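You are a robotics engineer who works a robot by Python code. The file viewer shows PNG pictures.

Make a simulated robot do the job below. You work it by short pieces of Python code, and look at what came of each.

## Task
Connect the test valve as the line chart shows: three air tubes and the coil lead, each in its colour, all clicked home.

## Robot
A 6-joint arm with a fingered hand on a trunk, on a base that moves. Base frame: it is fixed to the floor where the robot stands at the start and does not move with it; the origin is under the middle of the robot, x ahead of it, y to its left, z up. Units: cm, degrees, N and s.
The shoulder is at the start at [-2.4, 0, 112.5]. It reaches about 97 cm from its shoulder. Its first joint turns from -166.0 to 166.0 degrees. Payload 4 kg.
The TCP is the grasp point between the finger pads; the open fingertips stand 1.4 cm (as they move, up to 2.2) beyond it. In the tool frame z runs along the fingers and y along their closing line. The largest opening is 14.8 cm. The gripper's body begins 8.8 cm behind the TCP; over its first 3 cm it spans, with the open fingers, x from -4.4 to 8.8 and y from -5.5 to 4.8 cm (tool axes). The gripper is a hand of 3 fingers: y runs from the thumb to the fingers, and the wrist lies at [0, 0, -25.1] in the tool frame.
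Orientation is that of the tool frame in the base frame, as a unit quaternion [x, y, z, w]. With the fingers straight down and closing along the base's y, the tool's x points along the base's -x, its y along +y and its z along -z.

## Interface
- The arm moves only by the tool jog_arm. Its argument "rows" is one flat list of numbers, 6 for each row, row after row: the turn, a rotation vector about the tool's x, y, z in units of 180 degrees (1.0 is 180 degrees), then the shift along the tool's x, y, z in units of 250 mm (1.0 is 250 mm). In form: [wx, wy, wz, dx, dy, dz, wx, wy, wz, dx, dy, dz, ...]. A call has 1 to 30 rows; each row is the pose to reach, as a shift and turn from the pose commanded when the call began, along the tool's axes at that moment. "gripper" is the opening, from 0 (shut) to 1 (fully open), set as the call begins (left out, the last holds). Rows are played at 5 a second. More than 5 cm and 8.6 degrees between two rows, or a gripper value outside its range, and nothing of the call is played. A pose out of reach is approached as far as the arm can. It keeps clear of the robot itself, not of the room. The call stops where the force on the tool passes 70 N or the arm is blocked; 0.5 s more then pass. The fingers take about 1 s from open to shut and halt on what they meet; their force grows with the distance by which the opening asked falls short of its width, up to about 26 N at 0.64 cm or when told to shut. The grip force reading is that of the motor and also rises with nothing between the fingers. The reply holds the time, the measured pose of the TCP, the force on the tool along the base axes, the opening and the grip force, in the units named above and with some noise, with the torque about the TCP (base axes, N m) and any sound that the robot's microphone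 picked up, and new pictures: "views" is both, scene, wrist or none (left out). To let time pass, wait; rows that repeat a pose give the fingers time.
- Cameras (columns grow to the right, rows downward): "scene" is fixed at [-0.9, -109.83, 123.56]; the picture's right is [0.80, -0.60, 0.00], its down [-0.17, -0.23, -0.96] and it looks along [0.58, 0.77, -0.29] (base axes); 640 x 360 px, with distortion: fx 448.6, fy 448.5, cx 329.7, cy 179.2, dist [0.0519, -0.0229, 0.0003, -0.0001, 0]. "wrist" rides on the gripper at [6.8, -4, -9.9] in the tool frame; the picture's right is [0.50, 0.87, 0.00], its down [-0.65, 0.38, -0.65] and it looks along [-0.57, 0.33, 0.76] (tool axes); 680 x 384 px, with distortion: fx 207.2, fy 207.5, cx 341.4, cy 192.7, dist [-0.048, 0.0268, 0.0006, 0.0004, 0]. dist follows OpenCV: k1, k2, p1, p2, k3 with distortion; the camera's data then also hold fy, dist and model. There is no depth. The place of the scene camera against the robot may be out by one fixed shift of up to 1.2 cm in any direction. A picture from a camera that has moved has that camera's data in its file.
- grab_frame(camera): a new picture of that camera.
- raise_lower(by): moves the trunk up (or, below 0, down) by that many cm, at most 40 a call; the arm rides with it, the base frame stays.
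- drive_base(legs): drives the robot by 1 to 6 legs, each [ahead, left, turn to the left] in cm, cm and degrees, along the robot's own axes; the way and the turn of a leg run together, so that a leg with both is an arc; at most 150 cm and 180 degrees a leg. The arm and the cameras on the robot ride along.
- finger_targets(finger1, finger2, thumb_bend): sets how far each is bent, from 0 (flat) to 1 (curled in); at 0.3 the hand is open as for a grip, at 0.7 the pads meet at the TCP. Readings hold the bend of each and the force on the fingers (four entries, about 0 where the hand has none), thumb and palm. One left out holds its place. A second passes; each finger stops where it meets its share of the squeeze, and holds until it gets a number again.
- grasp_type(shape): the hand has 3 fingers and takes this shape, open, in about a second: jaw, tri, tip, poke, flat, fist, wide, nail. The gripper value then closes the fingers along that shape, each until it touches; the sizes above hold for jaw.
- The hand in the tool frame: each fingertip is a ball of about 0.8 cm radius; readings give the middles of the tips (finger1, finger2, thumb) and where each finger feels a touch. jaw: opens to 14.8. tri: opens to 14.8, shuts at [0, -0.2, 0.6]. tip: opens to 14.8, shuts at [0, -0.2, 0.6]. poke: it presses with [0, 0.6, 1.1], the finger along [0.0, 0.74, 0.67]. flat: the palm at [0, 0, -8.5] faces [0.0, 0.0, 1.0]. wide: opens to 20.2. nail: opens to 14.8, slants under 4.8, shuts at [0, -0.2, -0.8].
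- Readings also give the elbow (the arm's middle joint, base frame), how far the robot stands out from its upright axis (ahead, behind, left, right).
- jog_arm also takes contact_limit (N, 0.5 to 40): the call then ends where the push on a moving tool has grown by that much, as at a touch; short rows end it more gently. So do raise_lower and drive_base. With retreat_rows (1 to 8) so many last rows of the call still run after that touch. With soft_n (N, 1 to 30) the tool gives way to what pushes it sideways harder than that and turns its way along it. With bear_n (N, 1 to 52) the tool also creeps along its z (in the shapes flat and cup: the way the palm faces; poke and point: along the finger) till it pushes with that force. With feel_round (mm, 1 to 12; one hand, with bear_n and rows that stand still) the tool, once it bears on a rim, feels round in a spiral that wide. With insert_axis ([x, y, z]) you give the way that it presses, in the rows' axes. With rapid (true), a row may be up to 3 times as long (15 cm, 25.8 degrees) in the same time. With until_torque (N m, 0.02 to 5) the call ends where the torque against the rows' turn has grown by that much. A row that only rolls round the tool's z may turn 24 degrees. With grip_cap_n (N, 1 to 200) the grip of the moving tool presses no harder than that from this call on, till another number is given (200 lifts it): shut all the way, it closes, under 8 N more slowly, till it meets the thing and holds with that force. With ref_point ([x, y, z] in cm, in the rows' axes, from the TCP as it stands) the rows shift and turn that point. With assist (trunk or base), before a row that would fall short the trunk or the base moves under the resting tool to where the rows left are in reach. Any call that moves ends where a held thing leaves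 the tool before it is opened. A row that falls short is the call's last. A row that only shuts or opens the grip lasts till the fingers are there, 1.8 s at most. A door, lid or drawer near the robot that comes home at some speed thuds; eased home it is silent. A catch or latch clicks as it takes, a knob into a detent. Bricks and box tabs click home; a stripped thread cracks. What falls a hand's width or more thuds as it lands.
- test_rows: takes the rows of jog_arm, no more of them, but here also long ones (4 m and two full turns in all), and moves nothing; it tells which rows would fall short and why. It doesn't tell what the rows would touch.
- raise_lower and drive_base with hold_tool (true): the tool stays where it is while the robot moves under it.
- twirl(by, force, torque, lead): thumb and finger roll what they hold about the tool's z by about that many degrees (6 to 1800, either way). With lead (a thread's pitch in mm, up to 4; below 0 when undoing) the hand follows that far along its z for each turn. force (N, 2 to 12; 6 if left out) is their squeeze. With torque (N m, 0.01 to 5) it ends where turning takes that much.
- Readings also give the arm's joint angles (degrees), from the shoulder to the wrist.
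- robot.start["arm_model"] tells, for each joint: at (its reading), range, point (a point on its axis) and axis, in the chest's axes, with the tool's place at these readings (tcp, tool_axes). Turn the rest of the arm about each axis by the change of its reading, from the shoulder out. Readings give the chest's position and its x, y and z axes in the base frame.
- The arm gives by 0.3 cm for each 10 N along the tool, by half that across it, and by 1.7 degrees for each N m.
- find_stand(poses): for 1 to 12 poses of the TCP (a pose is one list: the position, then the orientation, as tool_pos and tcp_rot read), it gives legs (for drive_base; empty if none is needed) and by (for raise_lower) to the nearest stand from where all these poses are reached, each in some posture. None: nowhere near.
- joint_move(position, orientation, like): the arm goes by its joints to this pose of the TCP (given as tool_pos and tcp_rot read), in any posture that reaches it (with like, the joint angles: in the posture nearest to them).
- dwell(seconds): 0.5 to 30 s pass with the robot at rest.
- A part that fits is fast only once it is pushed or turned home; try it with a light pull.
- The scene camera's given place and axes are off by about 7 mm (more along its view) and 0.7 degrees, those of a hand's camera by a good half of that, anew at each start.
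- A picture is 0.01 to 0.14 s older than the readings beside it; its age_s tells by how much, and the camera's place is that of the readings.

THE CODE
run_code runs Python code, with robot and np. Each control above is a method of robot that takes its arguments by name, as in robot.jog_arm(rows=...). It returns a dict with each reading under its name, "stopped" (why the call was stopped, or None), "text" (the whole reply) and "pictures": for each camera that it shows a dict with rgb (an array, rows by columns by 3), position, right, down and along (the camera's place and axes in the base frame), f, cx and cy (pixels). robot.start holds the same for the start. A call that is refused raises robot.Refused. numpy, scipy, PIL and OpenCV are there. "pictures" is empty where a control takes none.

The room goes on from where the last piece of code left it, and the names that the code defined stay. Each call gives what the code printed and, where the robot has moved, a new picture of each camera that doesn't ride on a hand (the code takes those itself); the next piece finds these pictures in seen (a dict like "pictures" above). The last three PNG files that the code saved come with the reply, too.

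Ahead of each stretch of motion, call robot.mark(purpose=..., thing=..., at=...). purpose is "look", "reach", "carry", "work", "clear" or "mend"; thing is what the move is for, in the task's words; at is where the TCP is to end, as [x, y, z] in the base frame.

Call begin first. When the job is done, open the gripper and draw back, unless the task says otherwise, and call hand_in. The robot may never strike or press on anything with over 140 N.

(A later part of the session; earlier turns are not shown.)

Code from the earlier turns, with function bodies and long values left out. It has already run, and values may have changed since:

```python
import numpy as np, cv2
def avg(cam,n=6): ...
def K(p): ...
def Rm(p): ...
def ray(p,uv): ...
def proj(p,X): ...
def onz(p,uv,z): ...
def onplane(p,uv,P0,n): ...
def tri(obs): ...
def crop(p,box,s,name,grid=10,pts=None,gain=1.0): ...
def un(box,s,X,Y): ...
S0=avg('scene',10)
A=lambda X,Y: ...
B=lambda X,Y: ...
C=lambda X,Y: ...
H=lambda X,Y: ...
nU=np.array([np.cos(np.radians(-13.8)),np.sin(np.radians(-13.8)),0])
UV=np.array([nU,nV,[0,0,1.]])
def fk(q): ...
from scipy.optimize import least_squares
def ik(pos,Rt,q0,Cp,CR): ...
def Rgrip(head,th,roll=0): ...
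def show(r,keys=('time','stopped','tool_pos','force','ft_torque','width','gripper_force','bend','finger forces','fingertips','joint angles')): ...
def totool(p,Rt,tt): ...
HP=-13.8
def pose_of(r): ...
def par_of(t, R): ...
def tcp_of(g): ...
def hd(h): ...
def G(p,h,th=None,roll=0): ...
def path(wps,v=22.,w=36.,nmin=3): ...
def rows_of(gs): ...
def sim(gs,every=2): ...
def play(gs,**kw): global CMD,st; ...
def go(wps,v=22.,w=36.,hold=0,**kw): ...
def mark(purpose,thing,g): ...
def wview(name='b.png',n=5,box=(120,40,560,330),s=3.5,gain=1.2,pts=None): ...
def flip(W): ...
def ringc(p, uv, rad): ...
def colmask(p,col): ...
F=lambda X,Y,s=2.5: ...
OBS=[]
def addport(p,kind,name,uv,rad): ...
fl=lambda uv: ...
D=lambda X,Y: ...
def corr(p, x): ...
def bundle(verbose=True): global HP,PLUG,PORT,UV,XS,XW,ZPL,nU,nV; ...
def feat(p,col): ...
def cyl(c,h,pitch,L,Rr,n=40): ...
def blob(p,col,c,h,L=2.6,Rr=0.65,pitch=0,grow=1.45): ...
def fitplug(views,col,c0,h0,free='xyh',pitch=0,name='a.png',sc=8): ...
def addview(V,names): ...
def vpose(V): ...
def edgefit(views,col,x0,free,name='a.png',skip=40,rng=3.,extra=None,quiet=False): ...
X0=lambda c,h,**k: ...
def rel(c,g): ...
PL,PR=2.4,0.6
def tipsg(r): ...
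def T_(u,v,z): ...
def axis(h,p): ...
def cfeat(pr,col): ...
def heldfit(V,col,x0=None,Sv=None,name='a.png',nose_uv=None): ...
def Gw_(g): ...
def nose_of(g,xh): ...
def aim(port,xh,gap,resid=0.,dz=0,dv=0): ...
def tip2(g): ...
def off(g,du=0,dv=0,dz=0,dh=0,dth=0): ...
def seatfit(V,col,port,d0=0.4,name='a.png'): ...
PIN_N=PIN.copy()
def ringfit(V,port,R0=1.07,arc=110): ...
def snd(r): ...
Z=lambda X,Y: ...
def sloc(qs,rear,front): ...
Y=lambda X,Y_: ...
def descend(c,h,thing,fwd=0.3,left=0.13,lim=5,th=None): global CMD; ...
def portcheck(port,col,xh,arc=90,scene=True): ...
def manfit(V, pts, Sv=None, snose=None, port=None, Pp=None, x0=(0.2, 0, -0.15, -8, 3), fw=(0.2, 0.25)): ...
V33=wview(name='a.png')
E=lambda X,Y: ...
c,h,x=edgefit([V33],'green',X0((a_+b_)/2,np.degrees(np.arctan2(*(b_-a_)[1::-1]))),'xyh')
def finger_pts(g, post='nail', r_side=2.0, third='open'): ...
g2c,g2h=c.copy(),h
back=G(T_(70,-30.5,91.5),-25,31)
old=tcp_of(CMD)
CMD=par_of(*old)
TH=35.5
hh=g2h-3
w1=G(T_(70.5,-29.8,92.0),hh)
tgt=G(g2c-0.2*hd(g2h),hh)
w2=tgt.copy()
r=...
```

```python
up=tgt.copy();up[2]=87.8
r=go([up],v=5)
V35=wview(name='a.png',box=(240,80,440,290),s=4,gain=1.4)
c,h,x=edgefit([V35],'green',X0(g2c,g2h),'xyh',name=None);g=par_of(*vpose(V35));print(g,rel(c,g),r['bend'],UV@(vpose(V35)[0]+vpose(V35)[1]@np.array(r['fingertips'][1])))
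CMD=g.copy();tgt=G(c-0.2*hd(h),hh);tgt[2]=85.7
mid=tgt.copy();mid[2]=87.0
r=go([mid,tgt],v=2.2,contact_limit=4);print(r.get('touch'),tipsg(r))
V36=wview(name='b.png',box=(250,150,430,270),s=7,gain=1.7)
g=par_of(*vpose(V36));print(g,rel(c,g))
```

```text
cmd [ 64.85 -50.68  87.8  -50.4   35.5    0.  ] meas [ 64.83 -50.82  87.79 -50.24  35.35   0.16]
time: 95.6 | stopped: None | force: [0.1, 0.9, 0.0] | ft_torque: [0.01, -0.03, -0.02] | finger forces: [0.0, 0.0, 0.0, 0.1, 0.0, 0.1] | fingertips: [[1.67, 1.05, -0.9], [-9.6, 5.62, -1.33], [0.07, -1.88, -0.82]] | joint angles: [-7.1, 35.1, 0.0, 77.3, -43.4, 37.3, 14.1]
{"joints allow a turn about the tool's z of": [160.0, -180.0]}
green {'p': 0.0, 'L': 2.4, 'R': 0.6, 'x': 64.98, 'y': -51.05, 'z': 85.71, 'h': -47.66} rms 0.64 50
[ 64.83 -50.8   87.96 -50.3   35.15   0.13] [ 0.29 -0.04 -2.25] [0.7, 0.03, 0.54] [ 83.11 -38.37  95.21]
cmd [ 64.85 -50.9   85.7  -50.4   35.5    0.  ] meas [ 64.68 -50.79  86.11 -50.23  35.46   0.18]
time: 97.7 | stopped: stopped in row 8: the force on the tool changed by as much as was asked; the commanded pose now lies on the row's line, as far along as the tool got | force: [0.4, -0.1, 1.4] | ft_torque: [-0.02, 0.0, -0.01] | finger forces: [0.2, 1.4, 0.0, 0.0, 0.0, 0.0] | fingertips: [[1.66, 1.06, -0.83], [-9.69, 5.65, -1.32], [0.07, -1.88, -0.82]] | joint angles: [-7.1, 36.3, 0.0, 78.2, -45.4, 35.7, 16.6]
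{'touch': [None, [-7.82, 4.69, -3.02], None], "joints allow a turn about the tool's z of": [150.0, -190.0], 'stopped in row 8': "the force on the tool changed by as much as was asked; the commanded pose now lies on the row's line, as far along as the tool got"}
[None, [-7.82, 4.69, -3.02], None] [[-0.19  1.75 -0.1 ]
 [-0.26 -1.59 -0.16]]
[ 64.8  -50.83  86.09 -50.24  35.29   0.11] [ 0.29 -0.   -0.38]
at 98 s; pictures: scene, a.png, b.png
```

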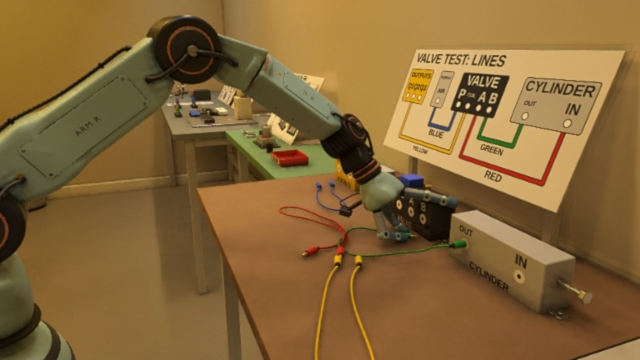

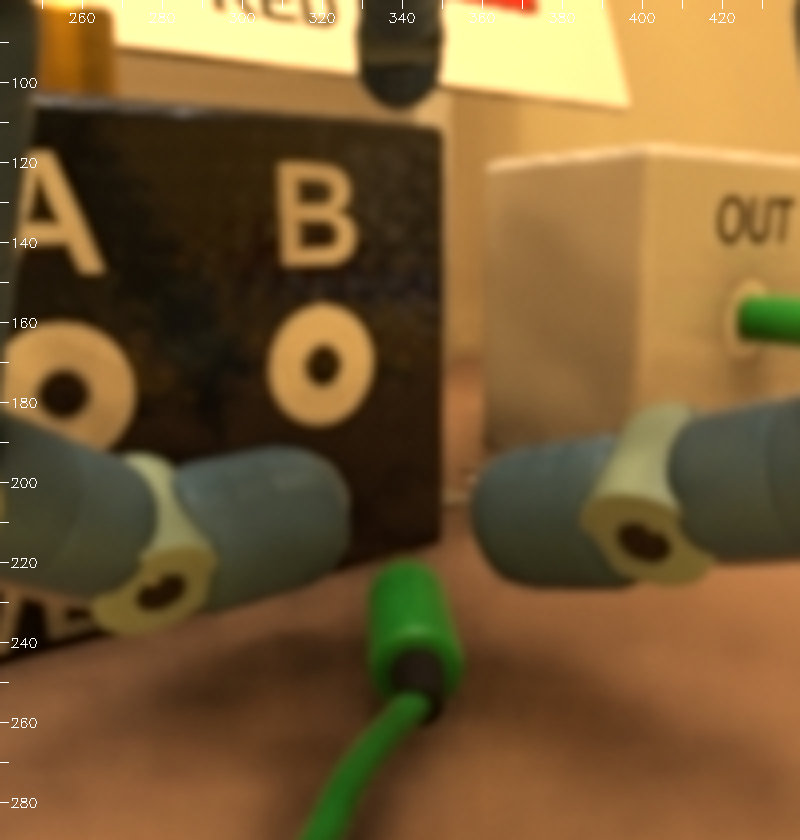

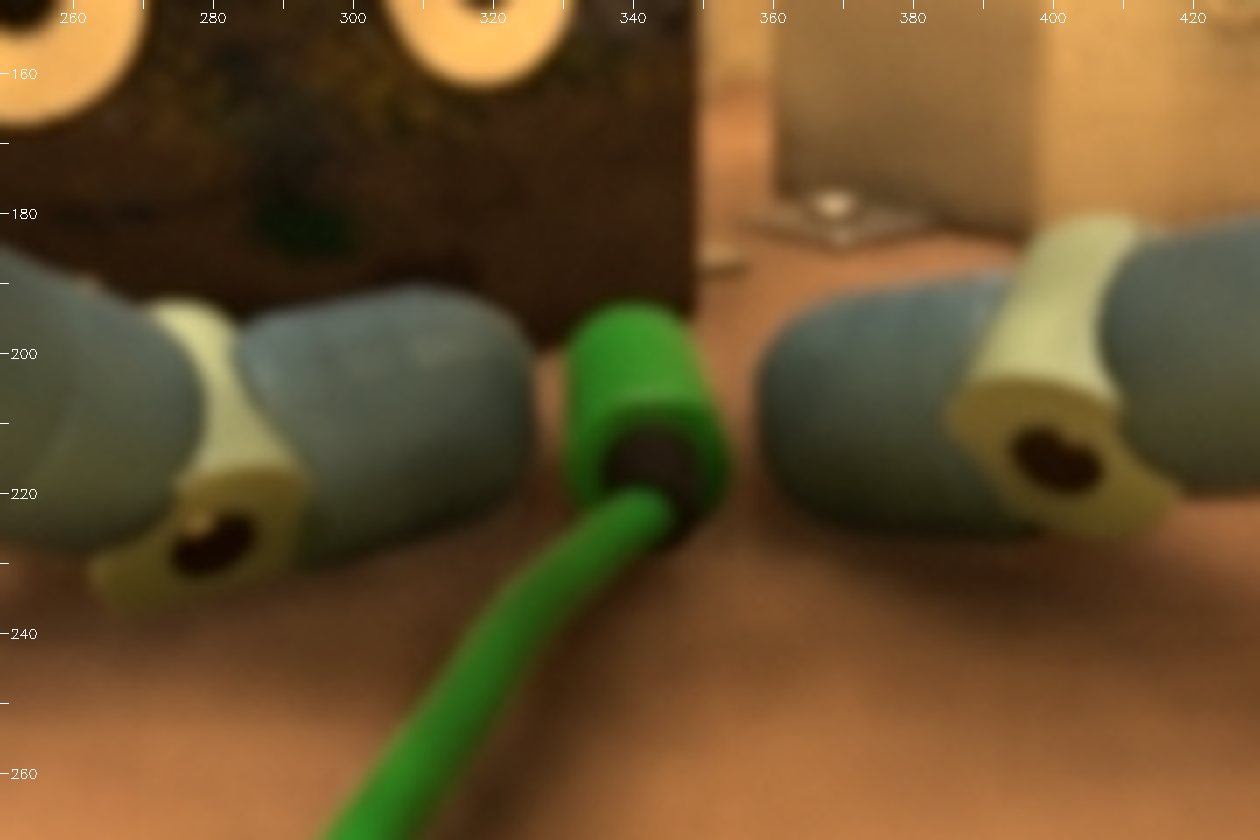

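```python
CMD=np.r_[g[:3],hh,TH,0]
r=play([CMD+np.r_[0,0,-0.2,0,0,0]],grip_cap_n=14)
r=robot.finger_targets(finger1=0.82,thumb_bend=0.82);st=r;show(r,('time','bend','fingertips','finger forces','gripper_force','force'));print(tipsg(r))
V37=wview(name='b.png',box=(250,150,430,270),s=7,gain=1.7)
g=par_of(*vpose(V37));print(g)
xh,_,_=heldfit(V37,'green',[0.4,0.0,-0.15,-3,2])
```

```text
cmd [ 64.8  -50.83  85.89 -50.4   35.5    0.  ] meas [ 64.77 -50.84  86.04 -50.29  35.31   0.3 ]
time: 98.4 | stopped: None | force: [-0.1, -0.6, 3.6] | ft_torque: [0.08, -0.04, 0.03] | finger forces: [1.9, 0.4, 0.0, 0.0, 1.3, 0.0] | fingertips: [[1.66, 1.06, -0.83], [-9.88, 5.74, -1.45], [0.07, -1.88, -0.82]] | joint angles: [-7.1, 36.3, 0.0, 78.3, -45.5, 35.6, 16.8]
{'touch': [[3.86, 1.78, -0.78], [-7.76, 4.65, -3.06], [0.47, -1.7, 0.12]], "joints allow a turn about the tool's z of": [150.0, -190.0]}
time: 99.7 | bend: [0.71, 0.0, 0.59] | fingertips: [[1.08, 0.76, -0.51], [-10.03, 5.82, -1.69], [-0.02, -1.52, -0.46]] | finger forces: [2.6, 1.3, 0.0, 0.0, 7.0, 0.0] | gripper_force: 5.4 | force: [0.4, -1.6, 7.2]
{'mean force': [-0.62, -0.83, 5.84], 'touch': [[0.82, 0.2, -0.36], [-7.72, 4.57, -2.83], [0.41, -1.18, 0.15]]}
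[[ 0.29  1.2  -0.15]
 [ 0.16 -1.33 -0.3 ]]
[ 64.72 -50.77  86.09 -50.39  35.62   0.34]
in hand (fwd,left,up,yaw,pitch) [ 0.13 -0.01 -0.39  0.71  2.61] rms 0.48 37
at 100 s; pictures: scene, b.png, a.png
```

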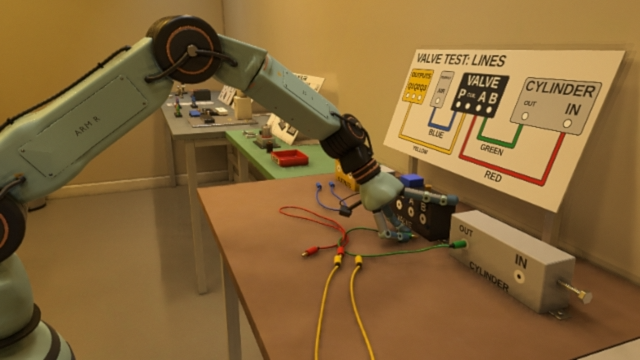

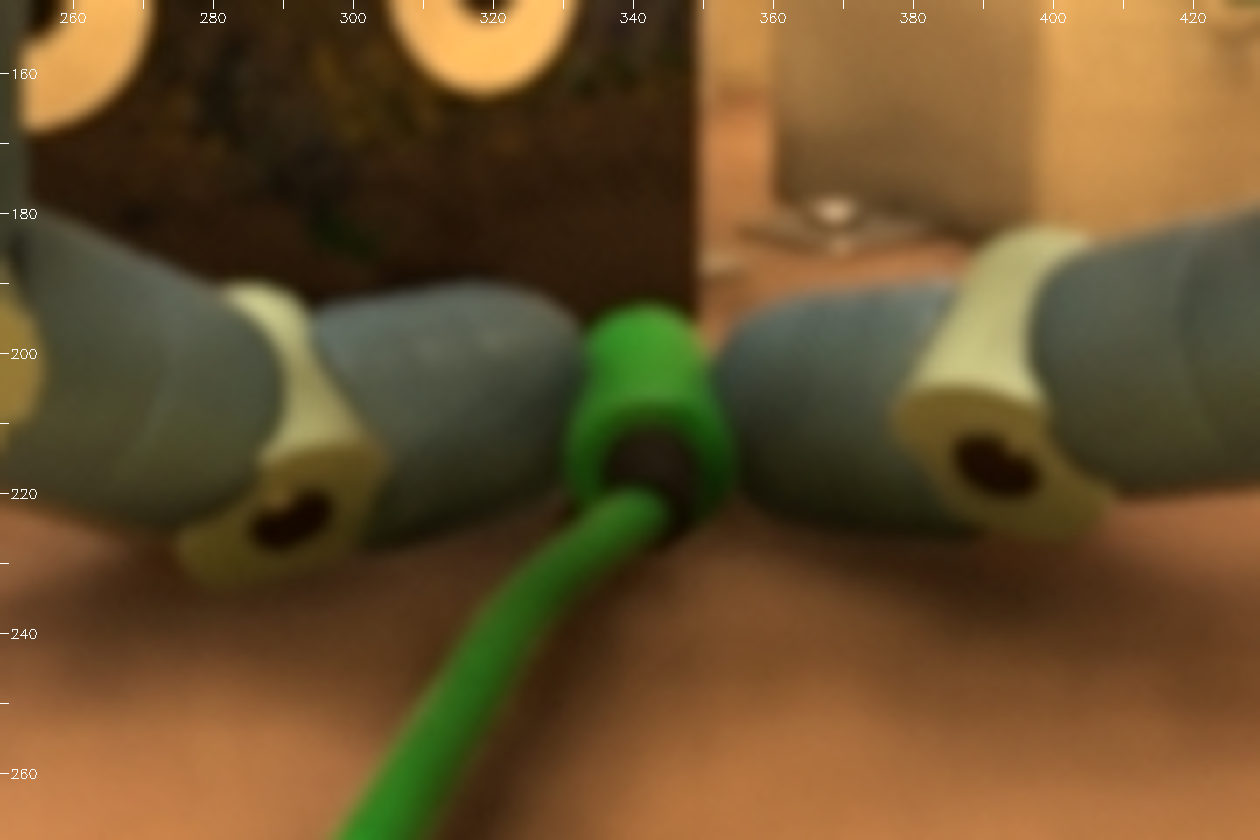

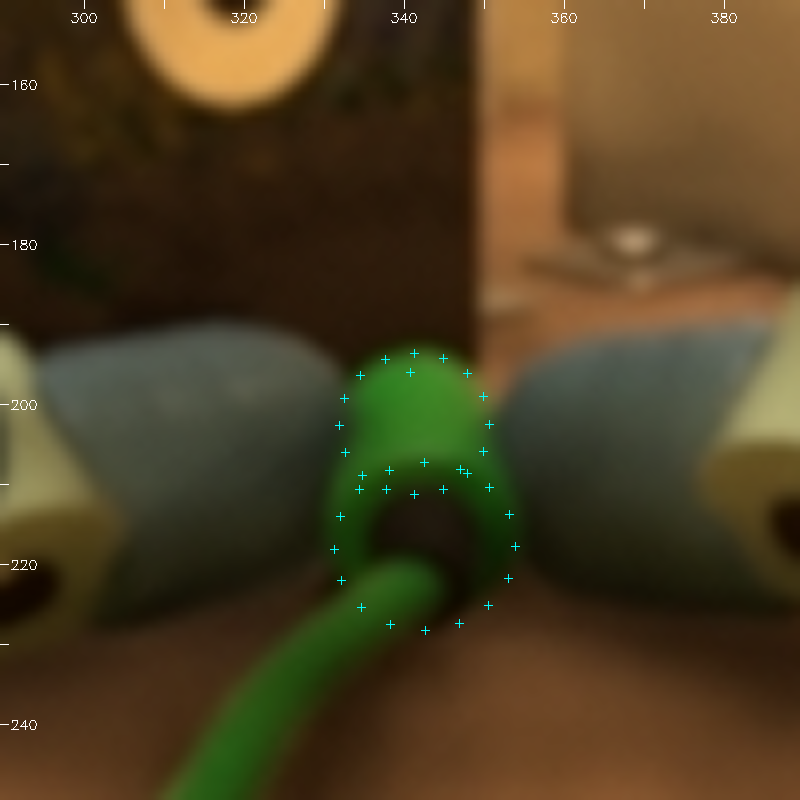

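```python
g0=CMD.copy()
gs=[off(g0,-du,0,d) for du,d in ((0,0.1),(0,0.2),(0,0.35),(0.03,0.55),(0.1,0.85),(0.25,1.25),(0.45,1.7),(0.65,2.1),(0.8,2.3))]
mark('carry','green air tube',gs[-1])
r=play(gs);print(tipsg(r),r.get('touch'),r['bend'])
V38=wview(name='b.png',box=(270,150,410,260),s=8,gain=1.7)
xh,_,_=heldfit(V38,'green',xh)
```

```text
cmd [ 64.02 -50.63  88.19 -50.4   35.5    0.  ] meas [ 64.14 -50.58  88.19 -50.38  35.57   0.25]
time: 101.8 | stopped: None | force: [1.1, 0.2, -0.4] | ft_torque: [0.0, 0.0, 0.05] | finger forces: [2.2, 0.0, 0.1, 0.0, 2.2, 0.0] | fingertips: [[0.95, 0.51, -0.39], [-9.81, 5.71, -1.38], [0.01, -1.68, -0.32]] | joint angles: [-7.2, 33.7, 0.0, 79.6, -44.6, 36.7, 15.6]
{'touch': [[0.9, -0.13, -0.14], None, [0.38, -1.23, -0.18]], "joints allow a turn about the tool's z of": [150.0, -190.0]}
[[ 0.35  0.92 -0.26]
 [ 0.16 -1.45 -0.48]] [[0.9, -0.13, -0.14], None, [0.38, -1.23, -0.18]] [0.72, 0.0, 0.58]
in hand (fwd,left,up,yaw,pitch) [ 0.29 -0.21 -0.68 -0.88 -0.82] rms 0.76 35
at 102 s; pictures: scene, b.png, a.png
```

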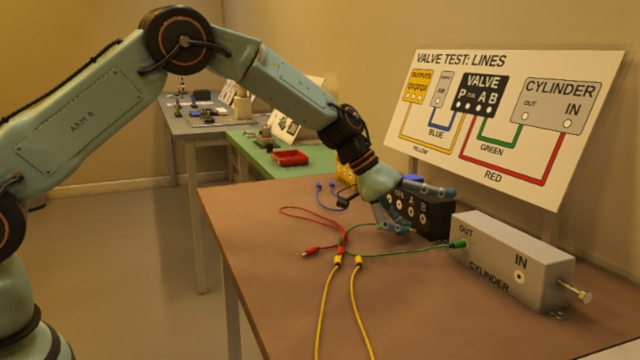

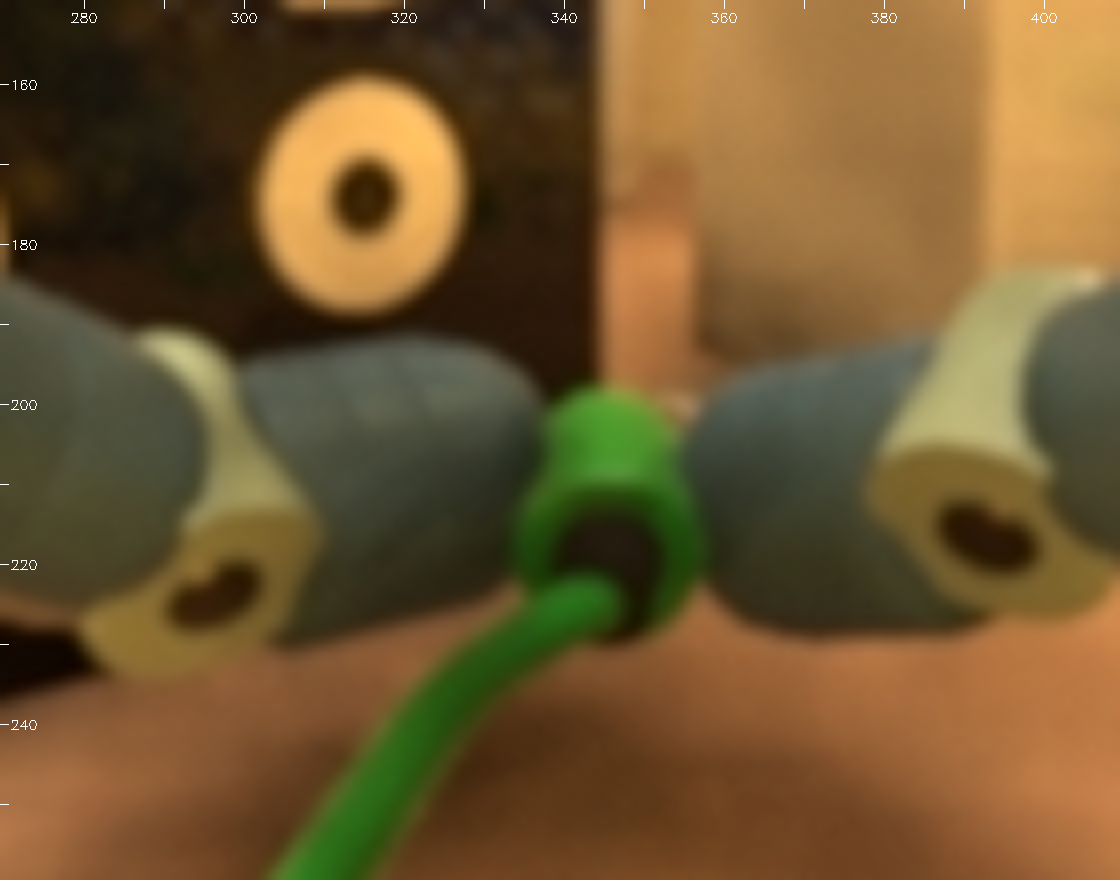

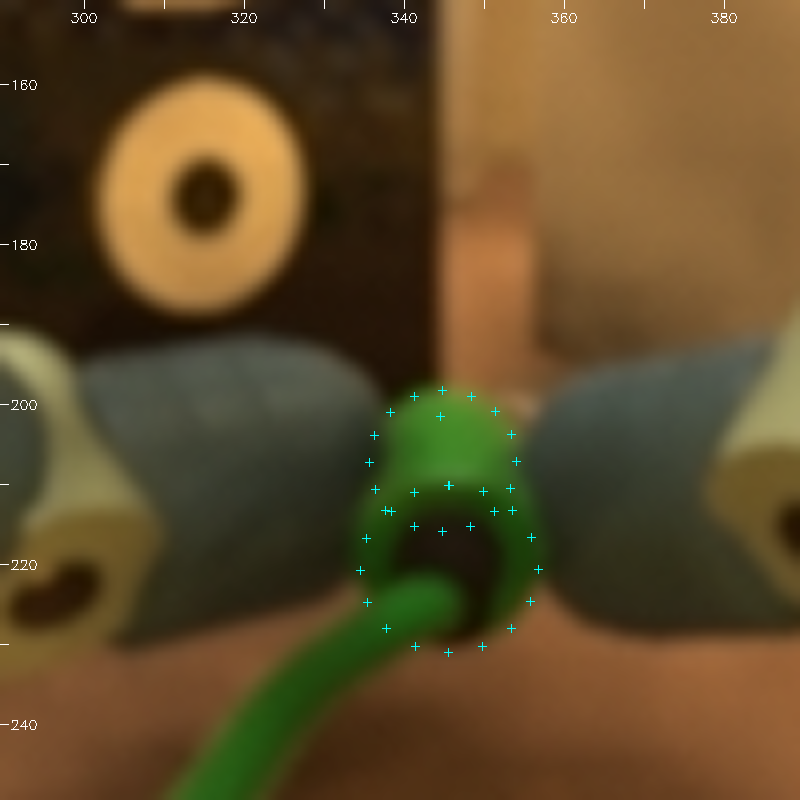

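```python
xh=np.array([0.25,-0.22,-0.62,-0.9,-1.5])
CMD=par_of(*vpose(V38));CMD[5]=0
pre=aim('B',xh,0.9,resid=0,dz=0.0);print(pre)
mark('carry','green air tube',pre)
mid=(CMD+pre)/2;mid[:3]+=-0.4*nU+[0,0,0.3]
r=go([mid,pre],v=8,w=30,hold=1);print(tipsg(r))
V39,S39,xh,err,Pp=portcheck('B','green',xh)
```

```text
[ 64.6  -51.22  89.92 -13.61  37.     0.  ]
cmd [ 64.6  -51.22  89.92 -13.61  37.     0.  ] meas [ 64.41 -51.27  89.95 -14.    37.2   -0.05]
time: 104.1 | stopped: None | force: [-0.1, -0.4, -0.5] | ft_torque: [0.0, 0.0, 0.03] | finger forces: [2.0, 0.0, 0.1, 0.0, 2.0, 0.0] | fingertips: [[0.95, 0.51, -0.39], [-9.81, 5.71, -1.38], [0.01, -1.68, -0.32]] | joint angles: [1.3, 28.2, 0.0, 87.3, 3.0, 16.2, -63.6]
{'touch': [[0.89, -0.12, -0.2], None, [0.44, -1.16, -0.26]], "joints allow a turn about the tool's z of": [240.0, -110.0]}
[[ 0.35  0.92 -0.26]
 [ 0.16 -1.45 -0.48]]
in hand (fwd,left,up,yaw,pitch) [ 0.2  -0.21 -0.66 -1.91  0.92] rms 0.85 37
B ring at [-33.65  89.38] was [-33.62  89.31] rms 0.06 22
pose [ 64.59 -51.2   90.02 -13.86  37.01  -0.06] nose-port (u,v,z) [-0.96  0.01  0.09] plug yaw,pitch -1.3 2.4
at 104 s; pictures: scene, b.png, a.png
```

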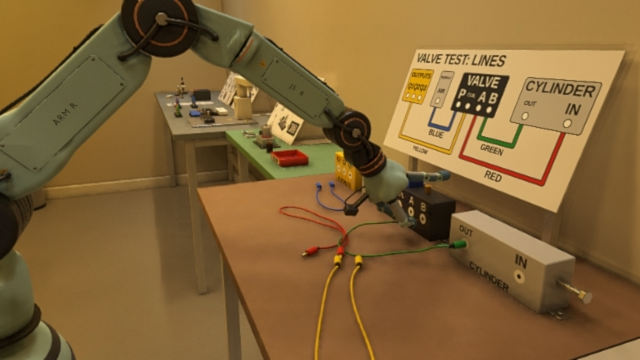

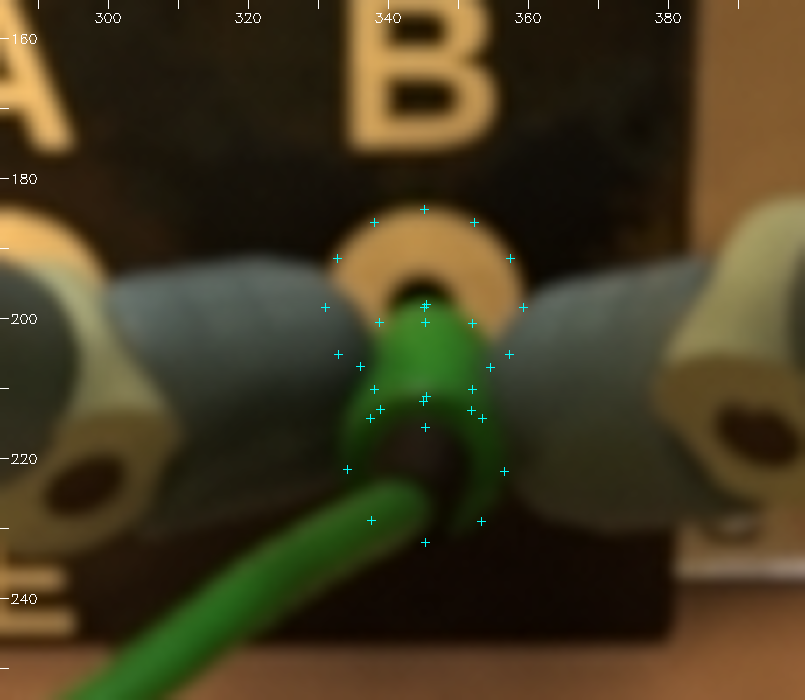

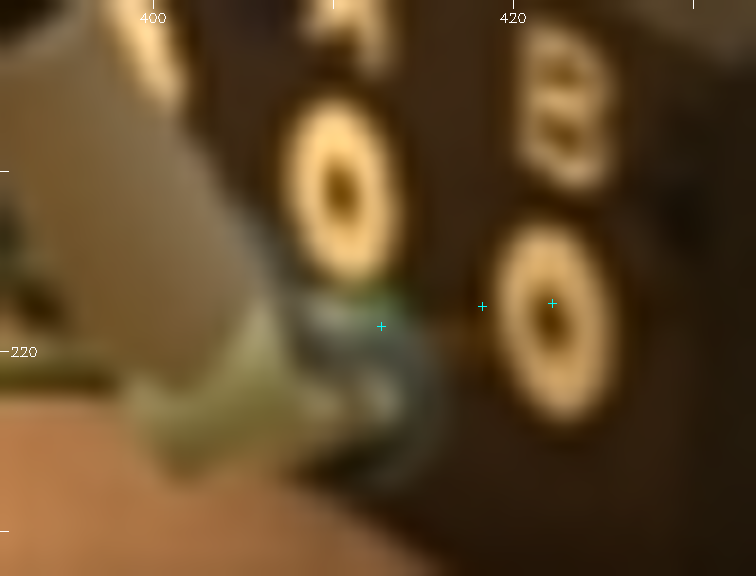

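```python
CMD=par_of(*vpose(V39));g0=CMD.copy()
gs=[off(g0,du,0,dz) for du,dz in [(0.25,-0.03),(0.55,-0.05),(0.85,-0.05),(1.15,-0.05),(1.45,-0.05),(1.7,-0.04),(1.9,-0.04),(2.0,-0.04)]]
mark('work','green air tube',gs[-1])
r=play(gs,contact_limit=3);print(snd(r),'F uvz',UV@np.array(r['force']),tipsg(r))
V40,S40,xh2,err,Pp=portcheck('B','green',xh,arc=60)
```

```text
cmd [ 66.53 -51.7   89.98 -13.86  37.01  -0.06] meas [ 66.08 -51.55  89.78 -14.    37.09  -0.03]
time: 106.2 | stopped: stopped in row 8: the force on the tool changed by as much as was asked; the commanded pose now lies on the row's line, as far along as the tool got | force: [0.6, 0.5, 0.4] | ft_torque: [-0.02, 0.02, -0.01] | finger forces: [2.3, 0.0, 0.0, 0.1, 2.1, 0.1] | fingertips: [[1.07, 0.5, -0.38], [-9.81, 5.71, -1.38], [0.01, -1.68, -0.32]] | joint angles: [1.2, 30.3, 0.0, 83.5, 2.4, 17.8, -62.9]
{'touch': [[0.92, -0.08, 0.01], None, [0.36, -1.25, -0.23]], "joints allow a turn about the tool's z of": [230.0, -110.0], 'stopped in row 8': "the force on the tool changed by as much as was asked; the commanded pose now lies on the row's line, as far along as the tool got"}
[] F uvz [0.46 0.63 0.4 ] [[ 0.26  0.97 -0.33]
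 [ 0.16 -1.45 -0.48]]
in hand (fwd,left,up,yaw,pitch) [-0.27 -0.21 -0.67 -4.12  6.56] rms 0.81 35
B ring at [-33.7   89.26] was [-33.62  89.31] rms 0.011 23
pose [ 66.03 -51.51  89.75 -14.    36.95   0.04] nose-port (u,v,z) [0.01 0.01 0.16] plug yaw,pitch -3.6 8.0
at 106 s; pictures: scene, b.png, a.png
```

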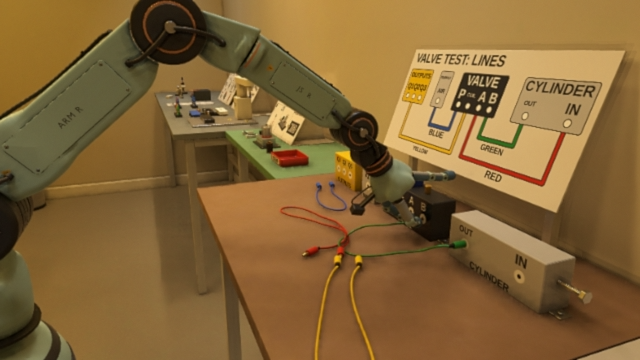

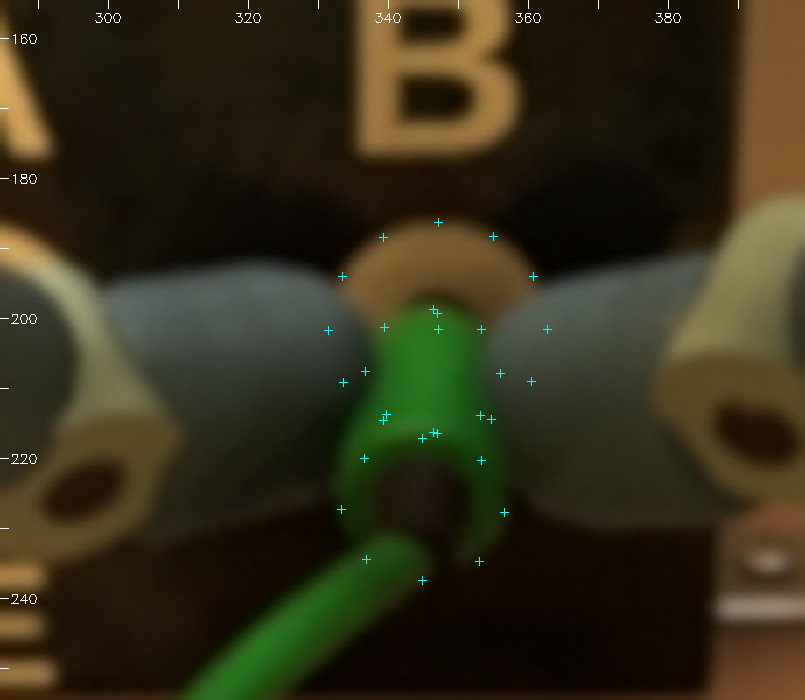

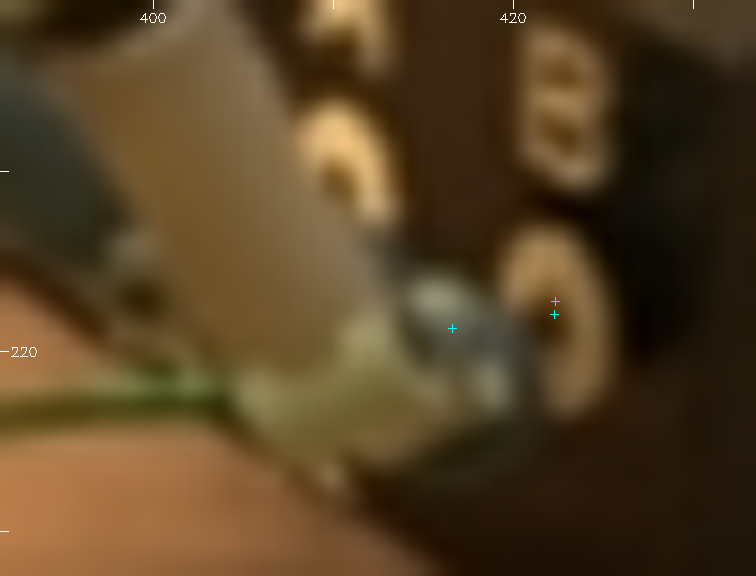

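```python
r=robot.finger_targets(finger1=0.82);st=r;show(r,('time','bend','finger forces','force'));print(tipsg(r))
V41=wview(name='b.png');Pp=ringfit(V41,'B',arc=60)
crop(V41,(305,175,385,250),13,'b.png',gain=2.2)
crop(V39,(305,175,385,250),13,'a.png',gain=2.2)
print(par_of(*vpose(V41)))
```

```text
time: 107.1 | bend: [0.72, 0.0, 0.59] | finger forces: [2.7, 0.0, 0.0, 0.0, 1.8, 0.1] | force: [-0.3, 1.2, -0.4]
{'mean force': [-0.2, 0.76, 0.26], 'touch': [[0.67, 0.03, 0.05], None, [0.44, -1.13, -0.13]]}
[[ 0.44  0.86 -0.4 ]
 [ 0.16 -1.45 -0.48]]
B ring at [-33.71  89.26] was [-33.62  89.31] rms 0.012 23
[ 65.99 -51.48  89.77 -13.98  36.94   0.04]
at 107 s; pictures: scene, b.png, a.png
```

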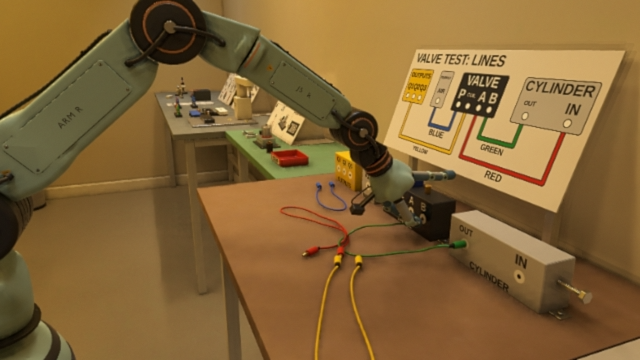

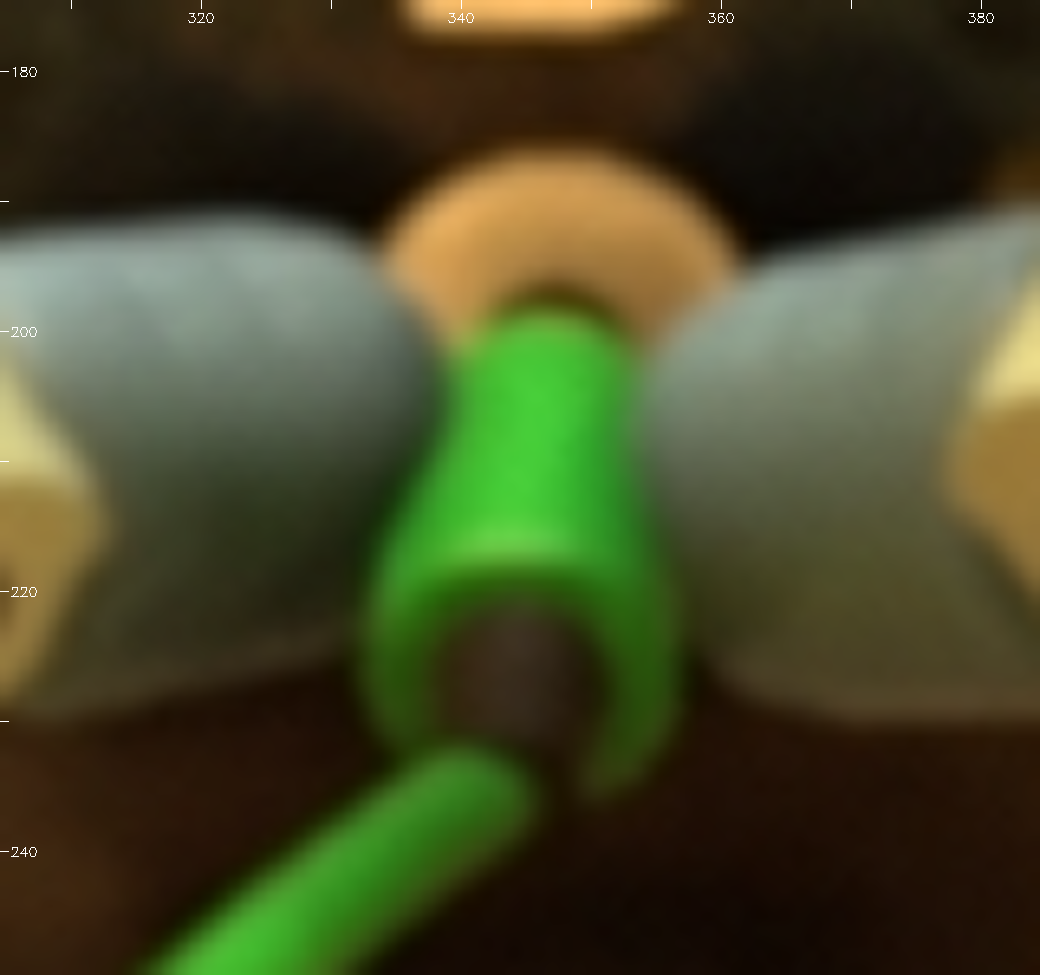

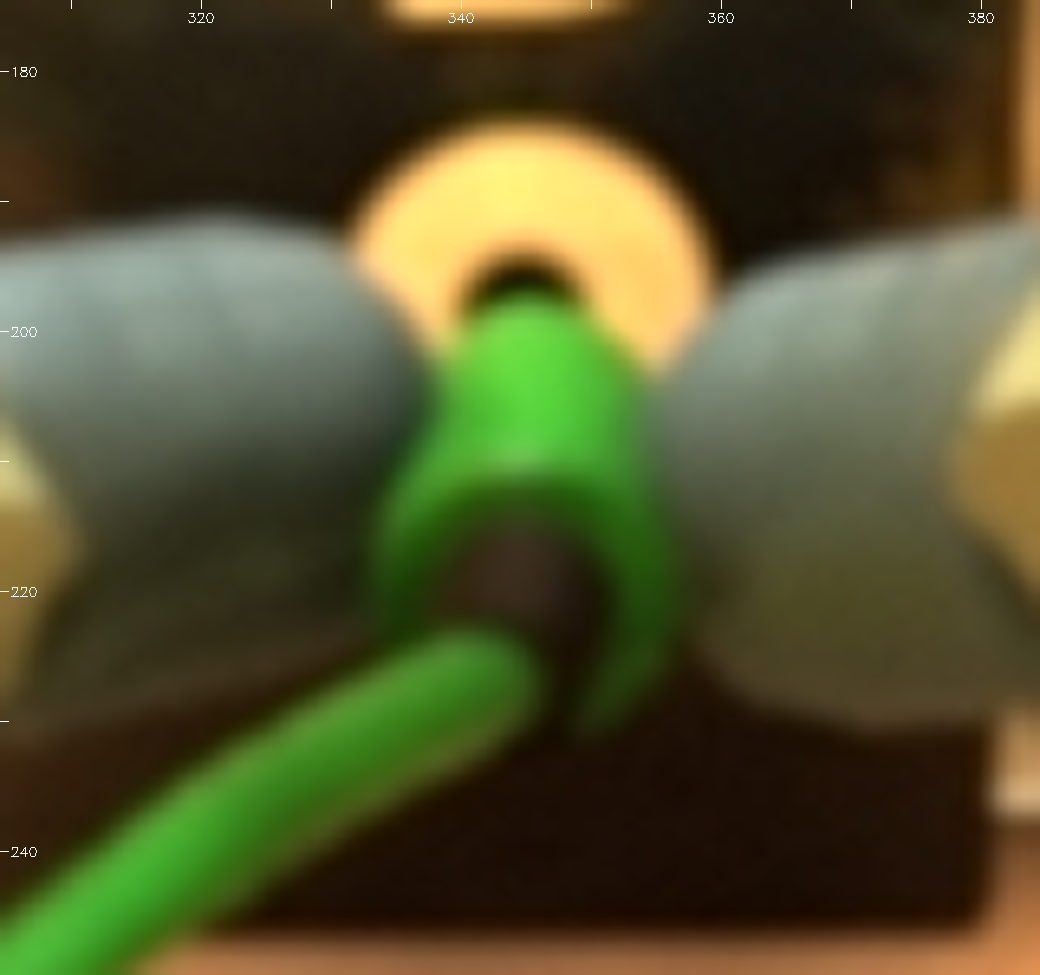

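```python
g0=par_of(*vpose(V41));CMD=g0.copy()
gs=[off(g0,du,dv,dz) for du,dv,dz in [(0.03,0.02,0.12),(0.08,0.04,0.24),(0.2,0.05,0.3),(0.4,0.05,0.3),(0.6,0.05,0.3),(0.75,0.05,0.3),(0.85,0.05,0.3)]]
r=play(gs,contact_limit=5,grip_cap_n=20);print(snd(r),'F uvz',UV@np.array(r['force']),tipsg(r))
V42=wview(name='b.png');Pp=ringfit(V42,'B',arc=50)
crop(V42,(305,175,385,250),13,'b.png',gain=2.2)
g=par_of(*vpose(V42));print(g,UV@(g[:3]-PORT['B']))
S=avg('scene',8);crop(S,(392,202,434,234),20,'a.png',gain=1.8)
```

```text
cmd [ 66.83 -51.65  90.07 -13.98  36.94   0.04] meas [ 66.68 -51.74  90.21 -14.    37.09  -0.03]
time: 109.0 | stopped: None | force: [-3.2, -0.3, 1.9] | ft_torque: [0.03, 0.02, 0.03] | finger forces: [2.5, 0.0, 0.0, 0.0, 2.8, 0.1] | fingertips: [[0.64, 0.44, -0.12], [-9.94, 5.68, -1.51], [-0.02, -1.48, -0.16]] | joint angles: [1.2, 31.1, 0.0, 81.3, 2.1, 19.4, -62.5]
{'touch': [[0.47, 0.08, 0.42], None, [0.36, -1.11, 0.11]], "joints allow a turn about the tool's z of": [230.0, -110.0]}
[] F uvz [-3.02 -1.09  1.9 ] [[ 0.69  0.7  -0.34]
 [ 0.35 -1.29 -0.53]]
B ring at [-33.65  89.32] was [-33.62  89.31] rms 0.056 15
[ 66.63 -51.62  90.27 -13.94  37.03   0.08] [-1.65  0.34  0.97]
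at 109 s; pictures: scene, b.png, a.png
```

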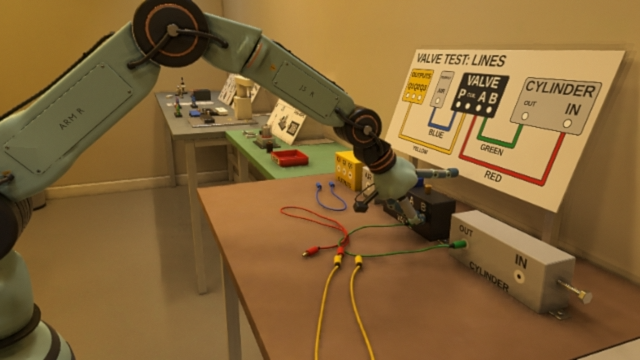

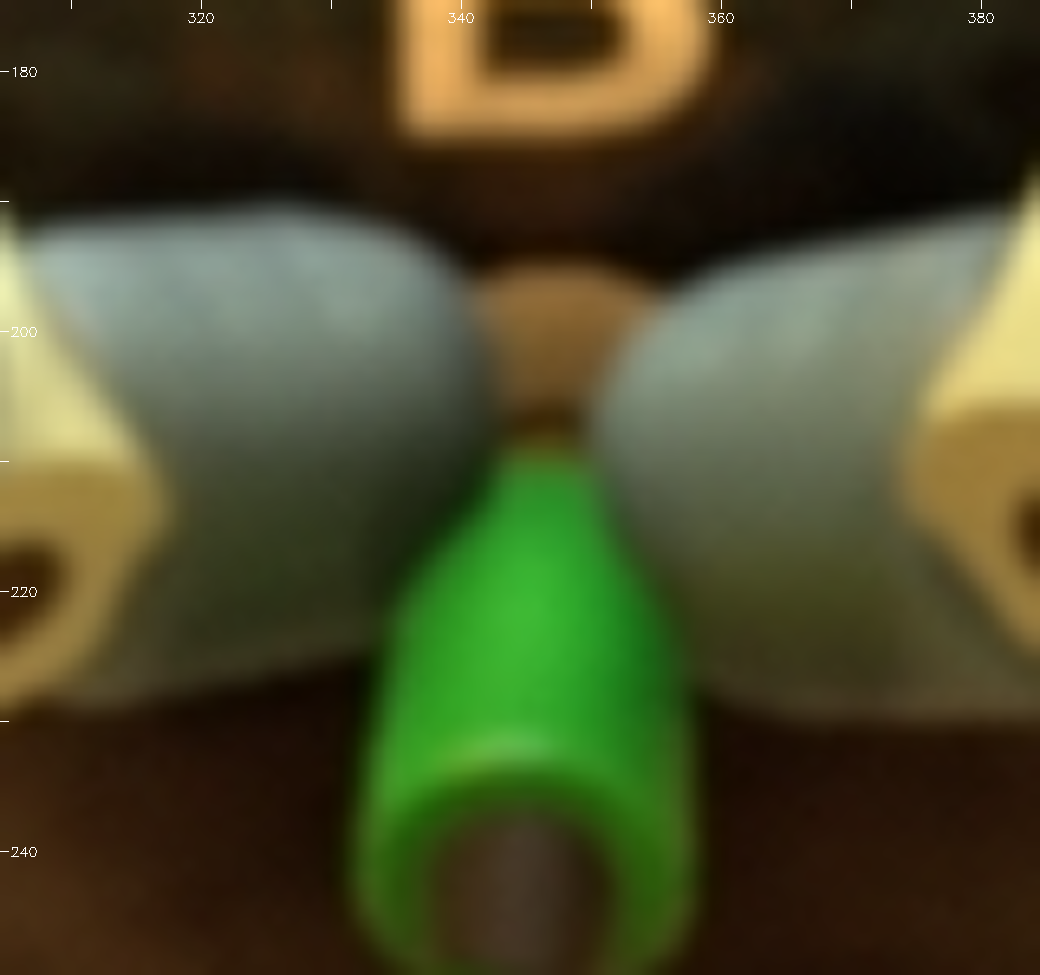

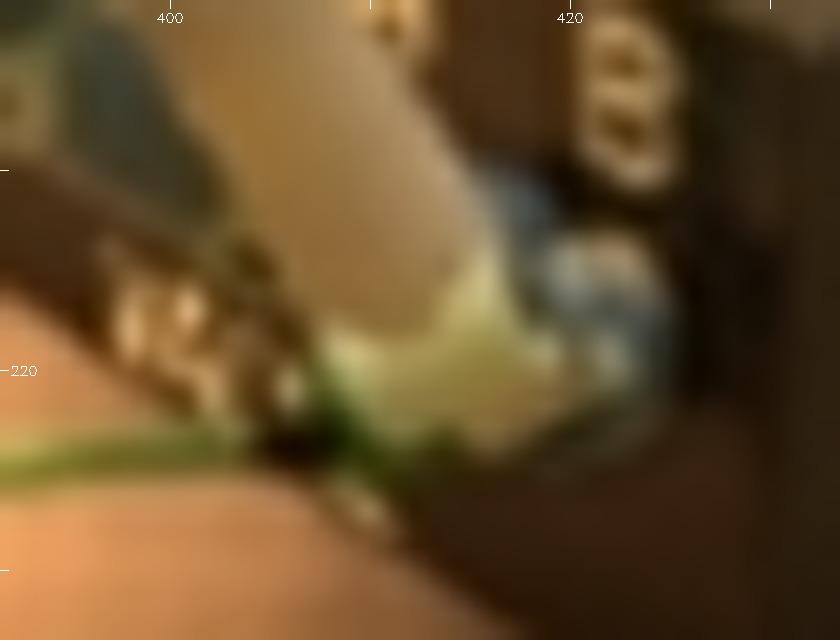

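```python
q=corr(V42,XW);crop(V42,(300,180,390,290),9,'b.png',gain=2.4)
U=lambda X,Y:un((305,175),13,X,Y)
qs=corr(S0,XS);o=[o for o in OBS if o[1]=='s' and o[2]=='B'][0][3]-proj(qs,Pp)
def res(x):
    c=Pp+UV.T@x[:3];a=axis(HP+x[3],x[4]);l=np.cross([0,0,1.],a);l/=np.linalg.norm(l);w=np.cross(a,l)
    out=list((proj(q,c-a*1.2+w*PR)-U(520,765))/0.6)+list((proj(q,c+a*1.2+w*PR)-U(545,452))/0.6)
    out+=[(proj(q,c-a*1.2+l*PR)[0]-U(352,0)[0])/0.4,(proj(q,c-a*1.2-l*PR)[0]-U(697,0)[0])/0.4]
    out+=list((proj(qs,c-a*1.2)+o-np.array([408.0,222.6]))/1.0)
    return np.array(out)
s_=least_squares(res,[-2.3,0,-0.3,0,8]);x=s_.x;print(x,s_.fun.round(1))
c=Pp+UV.T@x[:3];a=axis(HP+x[3],x[4]);print('front',UV@(c+a*1.2-Pp),'nose',UV@(c+a*2.55-Pp),'rear',UV@(c-a*1.2-Pp))
t,R=vpose(V42);print('tips',[UV@(t+R@np.array(st['fingertips'][i])-Pp) for i in (0,2)])
P,_=cyl(c,HP+x[3],x[4],PL,PR,10)
crop(S,(392,202,434,234),20,'a.png',gain=2.2,pts=proj(qs,P)+o)
```

```text
[-2.81  0.18 -0.15 -3.62 10.36] [ 0.4 -0.  -0.  -0.   1.8 -1.9 -2.8 -0.6]
front [-1.63  0.1   0.06] nose [-0.31  0.02  0.31] rear [-3.99  0.25 -0.37]
tips [array([-0.96,  1.08,  0.63]), array([-1.27, -0.92,  0.42])]
at 109 s; pictures: b.png, a.png
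```

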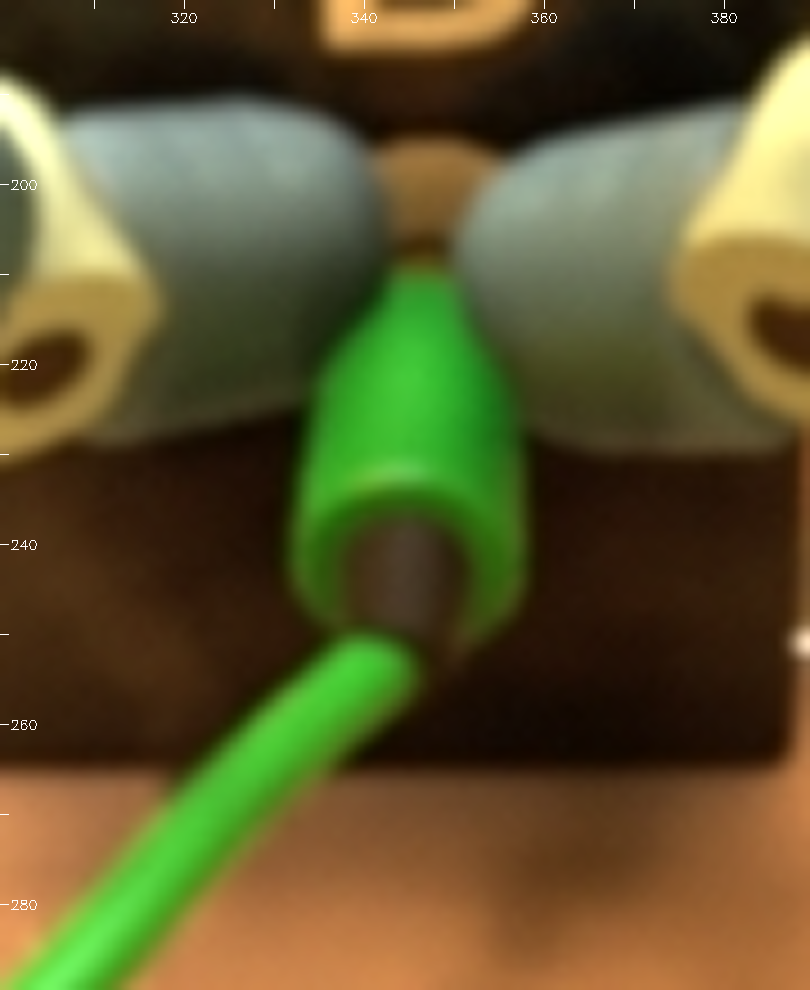

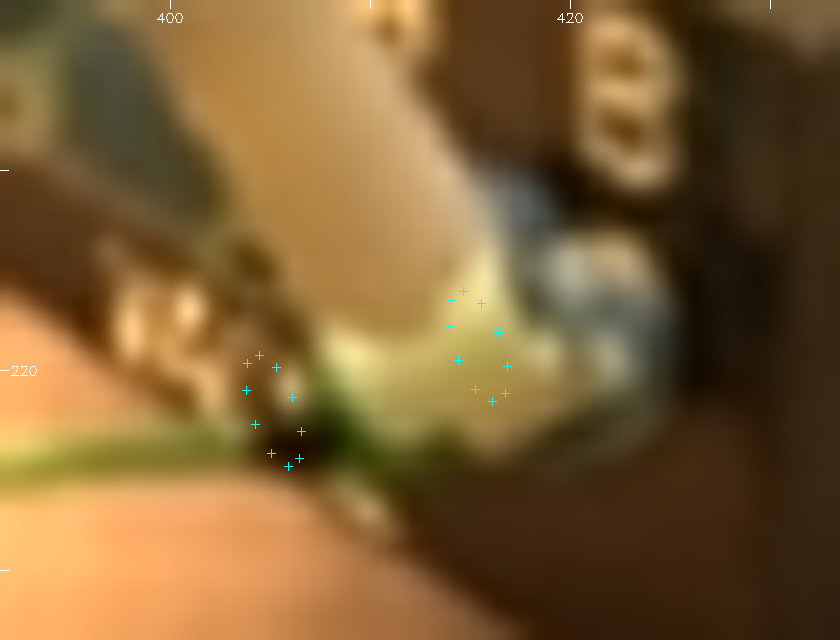

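```python
mark('mend','green air tube',off(g,-2.5))
r=robot.finger_targets(finger1=0.56,thumb_bend=0.56);st=r;show(r,('time','bend','fingertips','finger forces','force'))
V43=wview(name='b.png',box=(250,150,440,320),s=6,gain=2.0)
S=avg('scene',8);crop(S,(385,195,440,245),18,'a.png',gain=2.0)
```

```text
time: 110.2 | bend: [0.56, 0.0, 0.56] | fingertips: [[2.87, 1.66, 0.46], [-9.94, 5.68, -1.51], [0.04, -3.3, 0.71]] | finger forces: [0.1, 0.0, 0.1, 0.0, 0.0, 0.0] | force: [-0.4, 0.6, 0.5]
{'mean force': [-0.68, 0.26, 0.4]}
at 110 s; pictures: scene, b.png, a.png
```

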